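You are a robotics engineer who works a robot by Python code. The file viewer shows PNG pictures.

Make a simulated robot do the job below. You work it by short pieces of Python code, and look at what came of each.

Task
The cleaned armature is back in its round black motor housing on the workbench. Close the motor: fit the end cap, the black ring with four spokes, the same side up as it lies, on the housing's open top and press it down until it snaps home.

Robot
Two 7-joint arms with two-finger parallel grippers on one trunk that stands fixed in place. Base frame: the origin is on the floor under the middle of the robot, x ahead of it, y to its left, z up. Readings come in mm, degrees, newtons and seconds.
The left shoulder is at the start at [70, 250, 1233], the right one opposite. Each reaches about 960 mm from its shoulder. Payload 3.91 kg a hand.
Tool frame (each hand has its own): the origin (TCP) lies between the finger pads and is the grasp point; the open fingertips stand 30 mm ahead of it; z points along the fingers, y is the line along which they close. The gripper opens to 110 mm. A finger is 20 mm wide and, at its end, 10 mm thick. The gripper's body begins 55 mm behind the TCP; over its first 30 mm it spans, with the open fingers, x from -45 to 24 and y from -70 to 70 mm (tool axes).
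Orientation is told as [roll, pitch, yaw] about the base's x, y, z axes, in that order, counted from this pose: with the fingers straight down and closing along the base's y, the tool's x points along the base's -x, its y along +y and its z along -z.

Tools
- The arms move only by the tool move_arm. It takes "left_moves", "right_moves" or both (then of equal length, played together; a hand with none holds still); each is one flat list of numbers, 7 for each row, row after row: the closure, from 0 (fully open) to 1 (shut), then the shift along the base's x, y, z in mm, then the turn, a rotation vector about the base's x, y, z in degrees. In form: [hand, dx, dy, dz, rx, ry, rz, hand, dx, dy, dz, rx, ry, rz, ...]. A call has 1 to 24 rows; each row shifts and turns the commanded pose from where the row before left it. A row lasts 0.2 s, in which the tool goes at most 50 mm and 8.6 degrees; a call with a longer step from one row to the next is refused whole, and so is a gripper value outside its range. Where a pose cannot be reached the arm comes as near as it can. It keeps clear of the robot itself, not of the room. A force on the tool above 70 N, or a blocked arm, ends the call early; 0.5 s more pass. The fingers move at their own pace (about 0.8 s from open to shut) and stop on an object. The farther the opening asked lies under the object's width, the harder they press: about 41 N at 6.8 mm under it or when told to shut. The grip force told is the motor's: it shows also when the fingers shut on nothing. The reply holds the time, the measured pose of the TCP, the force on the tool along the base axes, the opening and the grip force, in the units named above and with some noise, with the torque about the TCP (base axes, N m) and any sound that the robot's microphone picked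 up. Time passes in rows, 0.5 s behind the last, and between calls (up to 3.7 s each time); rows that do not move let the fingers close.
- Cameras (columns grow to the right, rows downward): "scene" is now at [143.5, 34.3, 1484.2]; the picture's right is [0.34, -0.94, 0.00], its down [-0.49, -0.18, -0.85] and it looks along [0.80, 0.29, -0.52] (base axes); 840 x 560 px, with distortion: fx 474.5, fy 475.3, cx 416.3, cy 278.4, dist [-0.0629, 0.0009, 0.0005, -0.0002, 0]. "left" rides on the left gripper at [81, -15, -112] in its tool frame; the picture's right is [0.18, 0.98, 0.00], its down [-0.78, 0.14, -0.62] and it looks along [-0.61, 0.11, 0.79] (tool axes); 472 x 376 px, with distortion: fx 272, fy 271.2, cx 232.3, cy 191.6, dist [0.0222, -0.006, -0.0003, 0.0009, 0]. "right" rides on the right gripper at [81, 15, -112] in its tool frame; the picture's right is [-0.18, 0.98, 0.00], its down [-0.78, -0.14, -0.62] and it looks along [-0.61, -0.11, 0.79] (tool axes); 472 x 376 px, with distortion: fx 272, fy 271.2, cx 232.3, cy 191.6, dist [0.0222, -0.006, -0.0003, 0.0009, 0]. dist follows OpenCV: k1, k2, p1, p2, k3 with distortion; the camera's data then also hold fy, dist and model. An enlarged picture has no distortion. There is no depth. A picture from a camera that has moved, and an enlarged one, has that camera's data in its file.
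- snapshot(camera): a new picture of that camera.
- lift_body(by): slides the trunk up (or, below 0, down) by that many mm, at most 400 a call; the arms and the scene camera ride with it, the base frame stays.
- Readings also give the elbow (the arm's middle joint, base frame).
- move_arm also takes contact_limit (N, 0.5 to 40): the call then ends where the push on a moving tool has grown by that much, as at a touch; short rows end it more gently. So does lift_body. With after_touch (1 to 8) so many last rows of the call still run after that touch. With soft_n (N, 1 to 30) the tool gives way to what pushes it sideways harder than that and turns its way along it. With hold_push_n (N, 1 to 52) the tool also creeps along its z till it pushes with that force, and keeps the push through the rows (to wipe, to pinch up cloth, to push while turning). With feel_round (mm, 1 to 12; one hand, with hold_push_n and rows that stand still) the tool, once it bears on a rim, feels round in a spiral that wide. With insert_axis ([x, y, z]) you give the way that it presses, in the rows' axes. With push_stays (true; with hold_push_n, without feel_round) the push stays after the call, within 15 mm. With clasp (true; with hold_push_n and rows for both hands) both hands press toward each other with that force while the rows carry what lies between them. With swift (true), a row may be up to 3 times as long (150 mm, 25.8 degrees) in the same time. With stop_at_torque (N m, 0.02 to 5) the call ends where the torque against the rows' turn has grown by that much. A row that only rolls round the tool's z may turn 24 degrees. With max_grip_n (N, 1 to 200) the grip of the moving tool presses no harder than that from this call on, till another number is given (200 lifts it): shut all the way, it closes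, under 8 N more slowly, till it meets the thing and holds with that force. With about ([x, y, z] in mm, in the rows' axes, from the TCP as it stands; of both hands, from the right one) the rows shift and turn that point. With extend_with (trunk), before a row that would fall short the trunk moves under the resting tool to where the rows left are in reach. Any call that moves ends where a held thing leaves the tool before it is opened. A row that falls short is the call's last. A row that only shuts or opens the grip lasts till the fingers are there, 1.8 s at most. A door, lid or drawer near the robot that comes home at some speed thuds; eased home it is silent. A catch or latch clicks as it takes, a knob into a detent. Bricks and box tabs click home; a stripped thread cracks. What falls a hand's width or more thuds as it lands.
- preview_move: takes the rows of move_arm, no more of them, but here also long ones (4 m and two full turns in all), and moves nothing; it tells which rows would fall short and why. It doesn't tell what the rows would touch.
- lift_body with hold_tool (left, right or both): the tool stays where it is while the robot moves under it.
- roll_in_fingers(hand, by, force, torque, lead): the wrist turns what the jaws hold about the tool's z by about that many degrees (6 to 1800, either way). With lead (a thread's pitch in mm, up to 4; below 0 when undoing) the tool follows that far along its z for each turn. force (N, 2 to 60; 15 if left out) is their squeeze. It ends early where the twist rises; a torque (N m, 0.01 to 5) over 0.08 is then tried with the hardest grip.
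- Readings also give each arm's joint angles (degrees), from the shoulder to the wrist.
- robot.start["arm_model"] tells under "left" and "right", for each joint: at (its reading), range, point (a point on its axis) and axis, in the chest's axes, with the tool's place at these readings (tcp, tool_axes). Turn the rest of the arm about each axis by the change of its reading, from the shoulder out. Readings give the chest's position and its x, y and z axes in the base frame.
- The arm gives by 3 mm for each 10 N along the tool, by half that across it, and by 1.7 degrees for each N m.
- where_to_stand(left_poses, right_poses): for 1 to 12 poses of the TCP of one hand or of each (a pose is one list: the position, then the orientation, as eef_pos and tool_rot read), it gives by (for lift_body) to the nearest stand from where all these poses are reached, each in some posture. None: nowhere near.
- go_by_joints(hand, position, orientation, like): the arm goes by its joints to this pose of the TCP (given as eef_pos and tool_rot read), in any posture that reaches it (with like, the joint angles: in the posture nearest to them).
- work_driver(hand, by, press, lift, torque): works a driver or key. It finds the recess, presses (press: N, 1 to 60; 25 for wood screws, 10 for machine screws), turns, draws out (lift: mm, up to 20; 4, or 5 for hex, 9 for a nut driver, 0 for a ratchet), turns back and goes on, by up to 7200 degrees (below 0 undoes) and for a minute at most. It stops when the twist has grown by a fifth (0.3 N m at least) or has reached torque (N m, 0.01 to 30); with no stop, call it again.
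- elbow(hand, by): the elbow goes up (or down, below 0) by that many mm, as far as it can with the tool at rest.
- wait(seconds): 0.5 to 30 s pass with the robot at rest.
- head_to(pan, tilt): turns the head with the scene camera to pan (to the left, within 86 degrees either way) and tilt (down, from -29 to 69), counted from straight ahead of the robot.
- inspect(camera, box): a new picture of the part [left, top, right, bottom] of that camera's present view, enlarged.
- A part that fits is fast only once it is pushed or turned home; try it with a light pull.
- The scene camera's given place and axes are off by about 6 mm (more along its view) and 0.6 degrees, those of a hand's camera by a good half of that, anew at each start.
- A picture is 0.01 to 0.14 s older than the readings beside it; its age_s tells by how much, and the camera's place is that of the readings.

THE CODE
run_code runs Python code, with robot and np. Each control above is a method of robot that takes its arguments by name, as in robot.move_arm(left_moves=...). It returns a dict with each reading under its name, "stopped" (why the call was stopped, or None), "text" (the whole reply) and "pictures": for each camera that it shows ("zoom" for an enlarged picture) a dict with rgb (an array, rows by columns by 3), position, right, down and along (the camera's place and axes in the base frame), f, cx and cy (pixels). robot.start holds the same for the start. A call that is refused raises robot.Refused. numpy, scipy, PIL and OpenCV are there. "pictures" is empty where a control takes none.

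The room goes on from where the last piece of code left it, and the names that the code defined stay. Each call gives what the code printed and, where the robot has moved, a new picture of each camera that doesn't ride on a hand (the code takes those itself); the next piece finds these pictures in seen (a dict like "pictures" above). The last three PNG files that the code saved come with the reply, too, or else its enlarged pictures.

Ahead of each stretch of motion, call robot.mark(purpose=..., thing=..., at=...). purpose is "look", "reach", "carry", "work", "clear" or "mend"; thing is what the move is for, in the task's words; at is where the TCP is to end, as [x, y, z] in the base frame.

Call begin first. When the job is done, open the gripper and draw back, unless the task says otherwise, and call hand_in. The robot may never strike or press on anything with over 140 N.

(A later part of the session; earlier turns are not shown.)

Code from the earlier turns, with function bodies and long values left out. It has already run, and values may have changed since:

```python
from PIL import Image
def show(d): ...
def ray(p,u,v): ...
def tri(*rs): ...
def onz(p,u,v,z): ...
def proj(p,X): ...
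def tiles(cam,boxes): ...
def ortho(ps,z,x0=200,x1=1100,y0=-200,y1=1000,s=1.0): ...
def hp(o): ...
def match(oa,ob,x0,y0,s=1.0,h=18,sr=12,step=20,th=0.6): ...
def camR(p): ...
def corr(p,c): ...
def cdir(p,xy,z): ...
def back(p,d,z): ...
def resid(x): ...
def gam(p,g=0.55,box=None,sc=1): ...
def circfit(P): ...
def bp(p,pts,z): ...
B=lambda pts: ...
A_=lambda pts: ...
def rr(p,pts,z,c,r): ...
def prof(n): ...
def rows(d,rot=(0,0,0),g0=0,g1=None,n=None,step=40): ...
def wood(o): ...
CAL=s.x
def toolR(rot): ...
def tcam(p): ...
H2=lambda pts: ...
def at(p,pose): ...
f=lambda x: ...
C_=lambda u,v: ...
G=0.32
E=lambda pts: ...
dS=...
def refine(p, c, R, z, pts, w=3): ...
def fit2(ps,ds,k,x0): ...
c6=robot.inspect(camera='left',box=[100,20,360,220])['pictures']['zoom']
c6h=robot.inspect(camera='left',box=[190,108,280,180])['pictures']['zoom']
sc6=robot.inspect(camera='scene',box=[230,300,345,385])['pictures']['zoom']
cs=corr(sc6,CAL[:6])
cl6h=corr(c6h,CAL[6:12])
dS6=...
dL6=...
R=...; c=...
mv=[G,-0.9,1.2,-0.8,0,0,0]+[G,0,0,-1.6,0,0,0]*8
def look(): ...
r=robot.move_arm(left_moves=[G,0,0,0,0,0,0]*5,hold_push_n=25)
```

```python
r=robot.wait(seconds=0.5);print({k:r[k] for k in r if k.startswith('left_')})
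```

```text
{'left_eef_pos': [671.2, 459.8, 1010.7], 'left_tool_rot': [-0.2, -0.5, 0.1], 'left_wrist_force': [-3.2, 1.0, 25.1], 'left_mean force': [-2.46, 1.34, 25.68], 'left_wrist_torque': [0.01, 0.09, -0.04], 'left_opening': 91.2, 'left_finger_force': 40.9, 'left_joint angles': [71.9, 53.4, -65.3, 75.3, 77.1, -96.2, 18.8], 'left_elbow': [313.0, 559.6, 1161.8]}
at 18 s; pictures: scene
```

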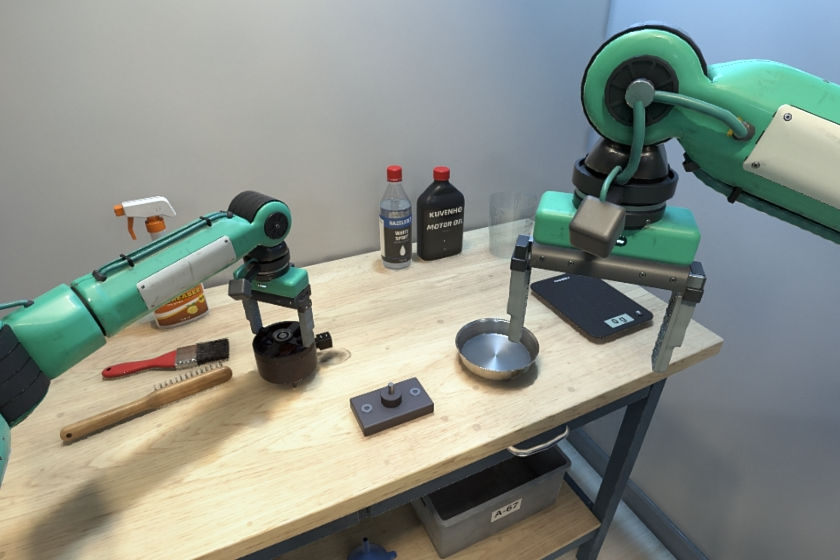

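```python
robot.mark(purpose='work',thing='end cap',at=[671,460,1011])
def brief(r): print({k[5:]:r[k] for k in ('left_eef_pos','left_tool_rot','left_wrist_force','left_mean force','left_opening') if k in r},r['stopped'],[l for l in r['text'].split('\n') if 'heard' in l])
r=robot.move_arm(left_moves=[G,0,0,1.5,0,0,0]*2);brief(r)
fz=r['left_wrist_force'][2]
if fz>5:
    k=max((25.7-fz)/3,3.0);dz=(fz+4)/k;print(k,dz)
    r=robot.move_arm(left_moves=[G,0,0,dz/3,0,0,0]*3+[G,0,0,0,0,0,0]*3);brief(r)
V9=look()
```

```text
{'eef_pos': [671.3, 459.8, 1010.6], 'tool_rot': [-0.2, -0.3, 0.1], 'wrist_force': [-3.9, -0.2, 19.5], 'opening': 91.2} None []
3.0 7.833333333333333
{'eef_pos': [671.5, 459.9, 1010.7], 'tool_rot': [-0.2, -0.2, 0.1], 'wrist_force': [-1.2, -1.5, 2.5], 'mean force': [-2.09, -2.07, 3.1], 'opening': 91.2} None []
at 21 s; pictures: scene, a.png, b.png, c.png
```

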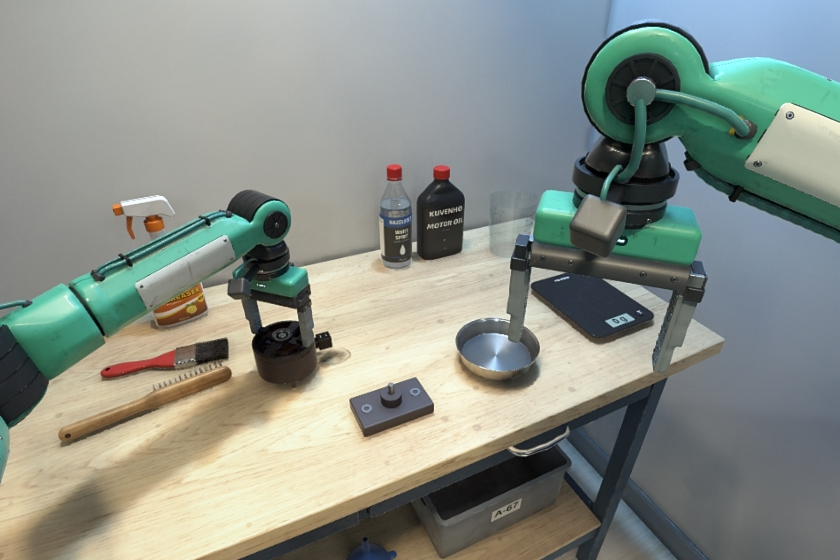

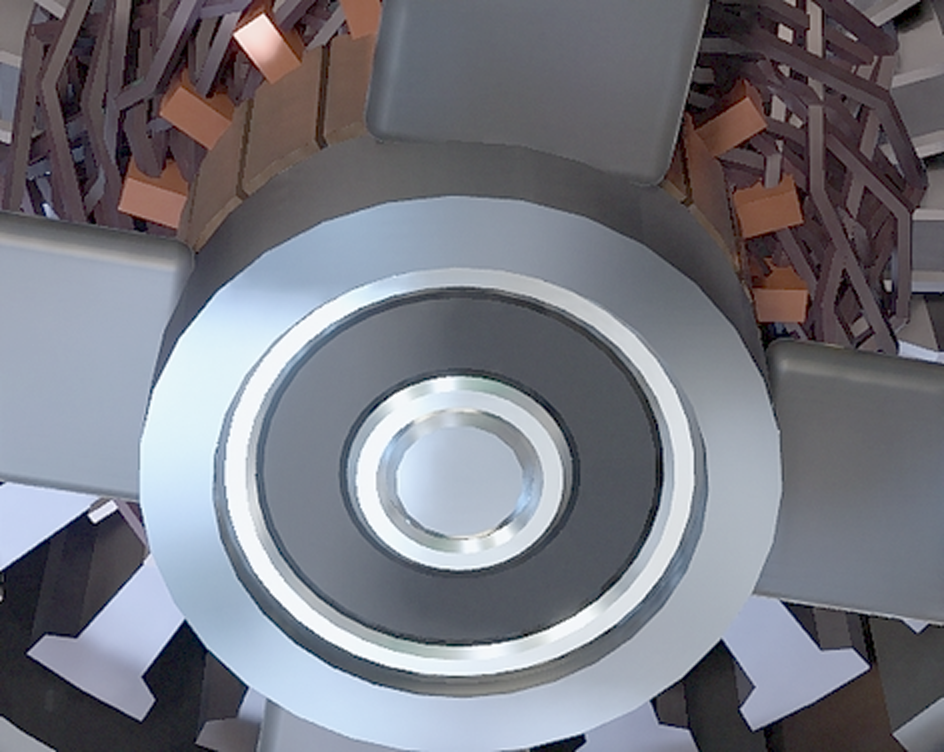

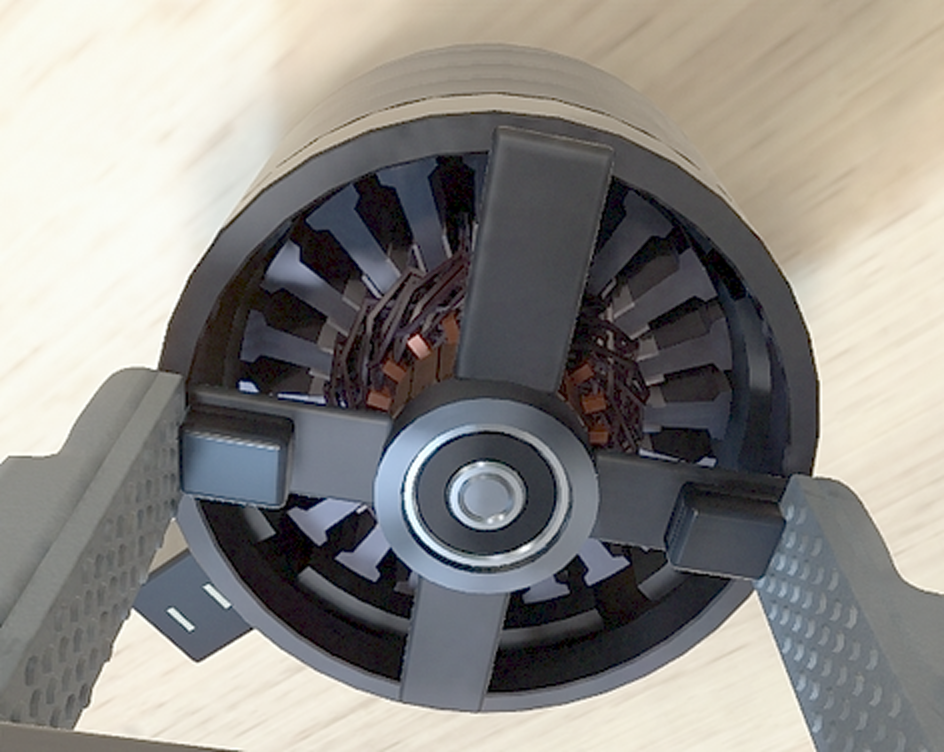

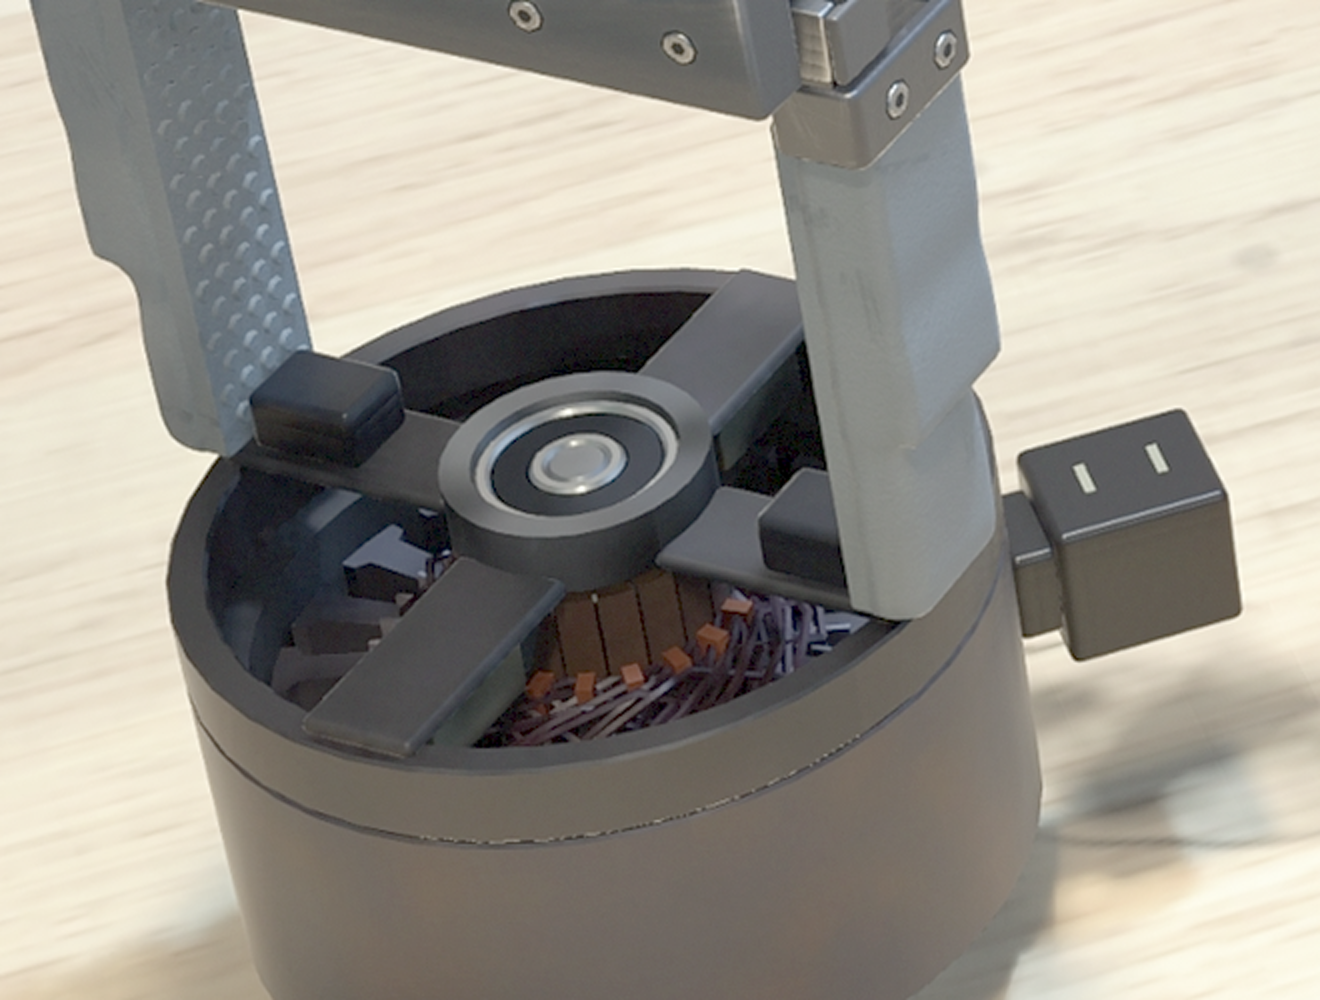

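```python
r=robot.move_arm(left_moves=[G,0,0,1.7,0,0,0]*2+[G,0,0,0,0,0,0]*3);brief(r)
V10=look()
```

```text
{'eef_pos': [671.9, 459.7, 1010.8], 'tool_rot': [-0.4, 0.0, 0.0], 'wrist_force': [-2.2, -1.8, -4.8], 'mean force': [-0.8, -2.19, -3.67], 'opening': 91.2} None []
at 22 s; pictures: scene, a.png, b.png, c.png
```

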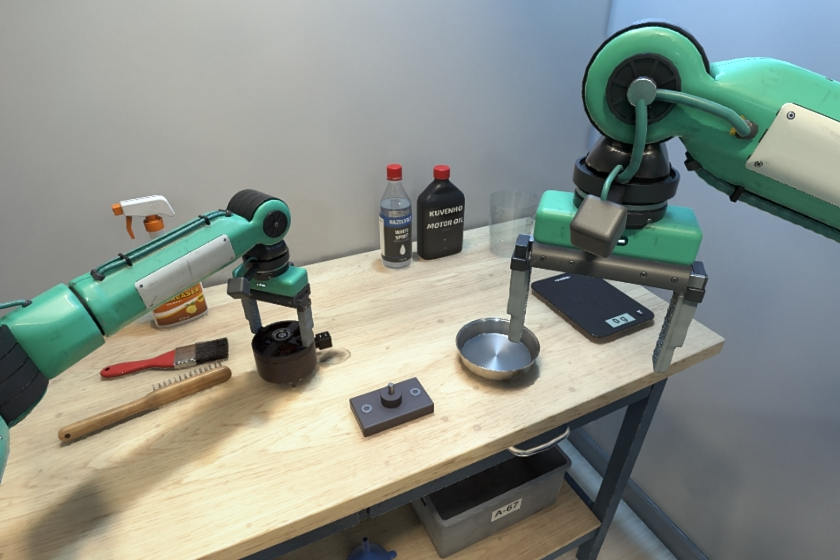

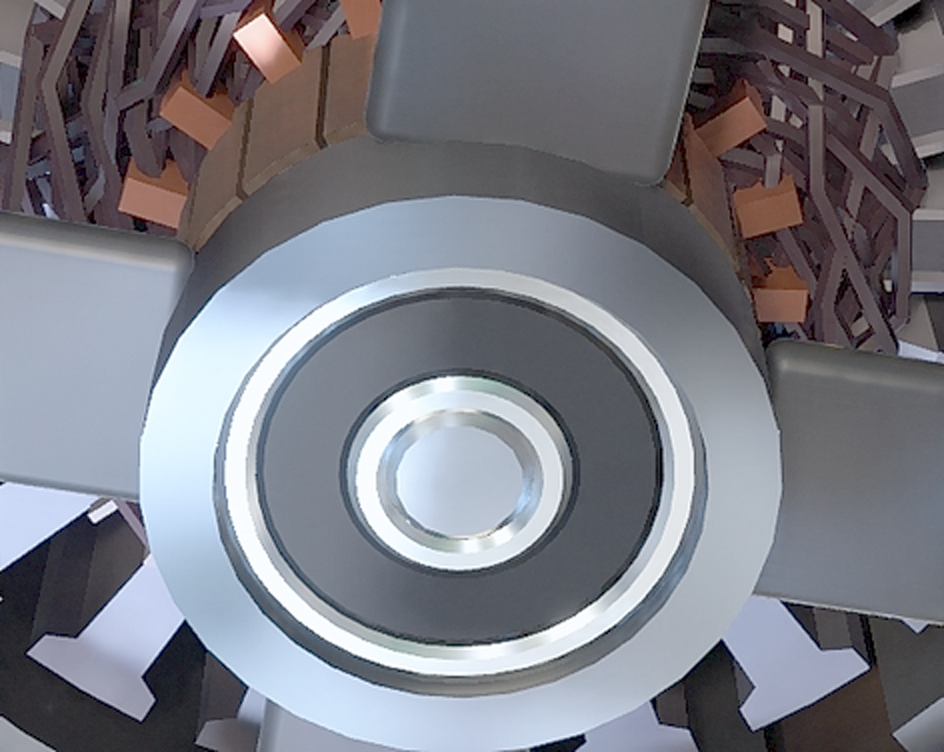

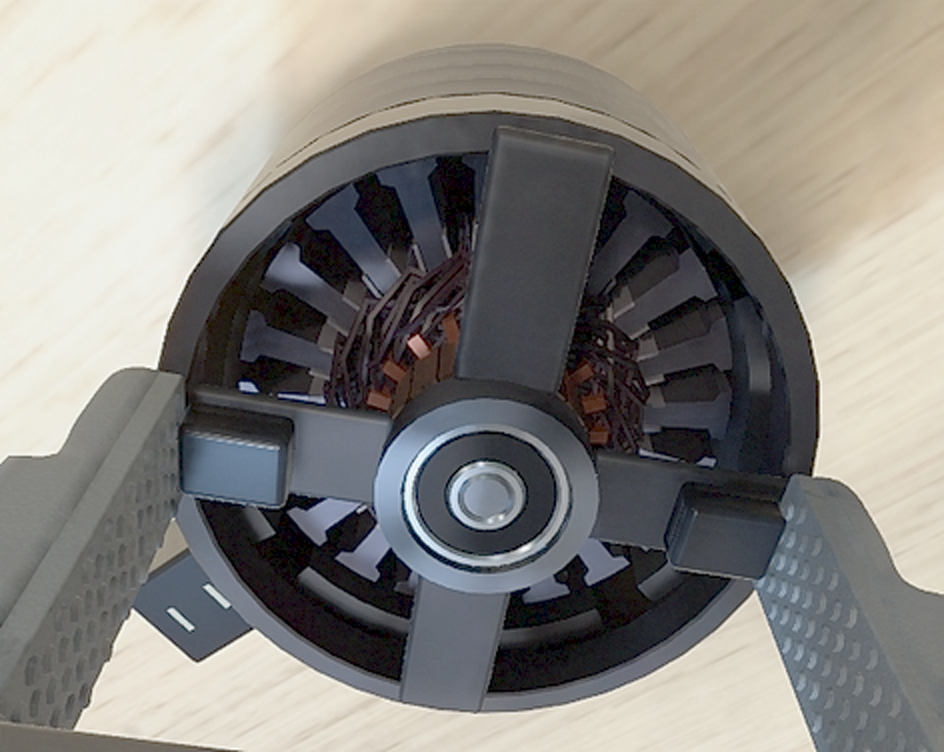

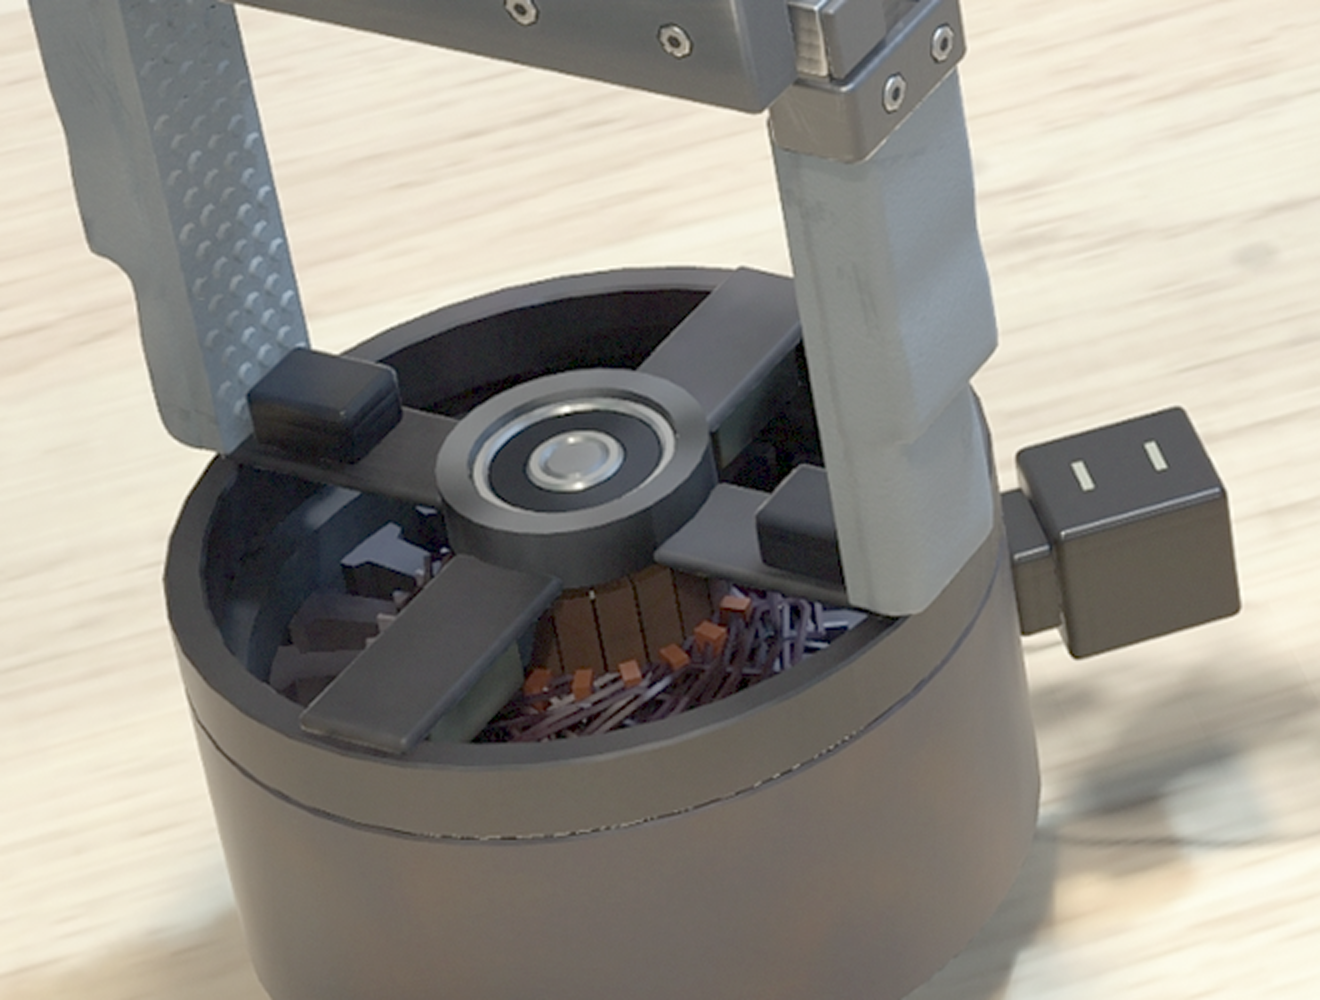

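```python
robot.mark(purpose='clear',thing='end cap',at=[611,460,1132])
mv=[0,0,0,0,0,0,0]+[0,0,0,10,0,0,0, 0,-3,0,20,0,0,0, 0,-10,0,27,0,0,0, 0,-17,0,27,0,0,0, 0,-18,0,22,0,0,0, 0,-12,0,14,0,0,0]
r=robot.move_arm(left_moves=mv);print(r['text'])
e=robot.inspect(camera='scene',box=[240,305,350,400])['pictures']['zoom']
e2=robot.inspect(camera='left',box=[160,80,320,208])['pictures']['zoom']
Image.fromarray(gam(e,0.55,[140,70,680,510],2)).save('a.png');Image.fromarray(gam(e2,0.55,None,2)).save('b.png')
```

```text
clock: 24.7
left_eef_pos: [611.9, 460.5, 1131.9]
left_tool_rot: [0.2, 0.1, 0.1]
left_wrist_force: [0.5, -0.2, 0.5]
left_wrist_torque: [-0.03, 0.02, 0.01]
left_opening: 109.8
left_finger_force: 0.1
left_joint angles: [80.9, 60.6, -63.2, 87.8, 84.3, -108.5, 25.2]
left_elbow: [281.2, 588.8, 1207.8]
right_eef_pos: [502.4, 3.1, 1245.6]
right_tool_rot: [-0.2, 0.1, 0.0]
right_wrist_force: [-0.1, 0.0, 0.1]
right_wrist_torque: [0.02, -0.01, -0.04]
right_opening: 110.1
right_finger_force: 0.1
right_joint angles: [104.8, 17.6, -76.9, 98.3, -73.0, 104.9, -95.5]
right_elbow: [442.8, -351.5, 1338.1]
left joints allow a turn about the tool's z of: [190.0, -140.0]
trunk travel left (down, up): [-668.0, 272.0]
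chest position: [5.8, 2.2, 1232.9]
chest axes: [[1.0, 0.0, -0.0043], [0.0, 1.0, -0.0015], [0.0043, 0.0015, 1.0]]
head pan, tilt: [19.6, 31.1]
at 25 s; pictures: scene, a.png, b.png
```

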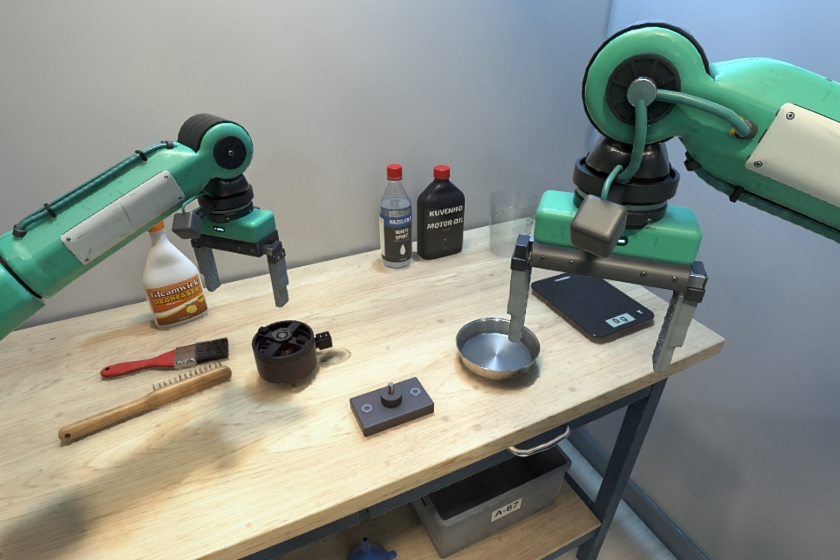

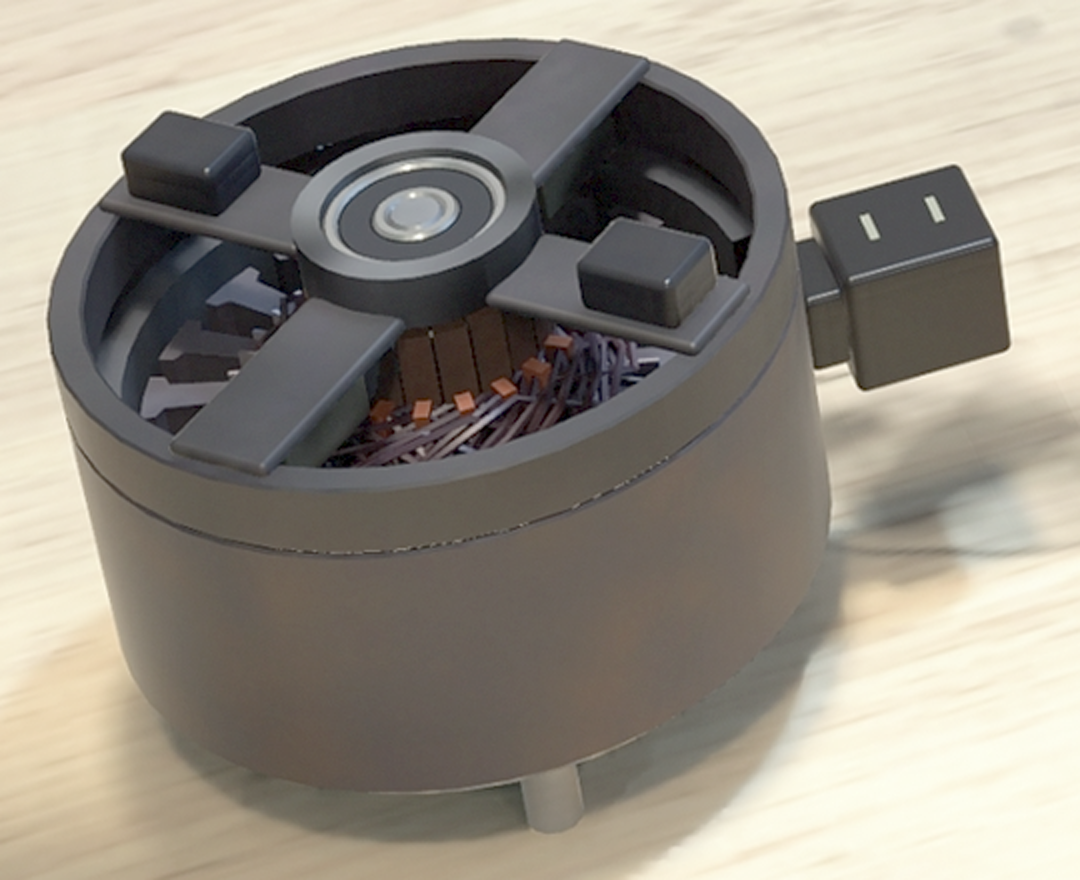

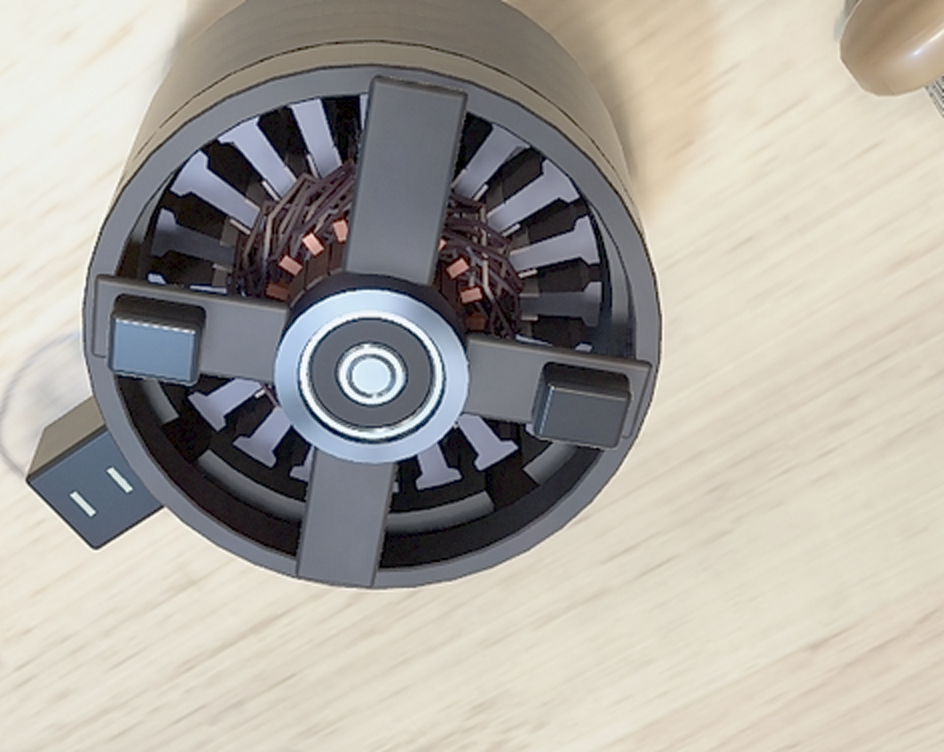

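Request:
hand_in()

```text
Handed in.
```

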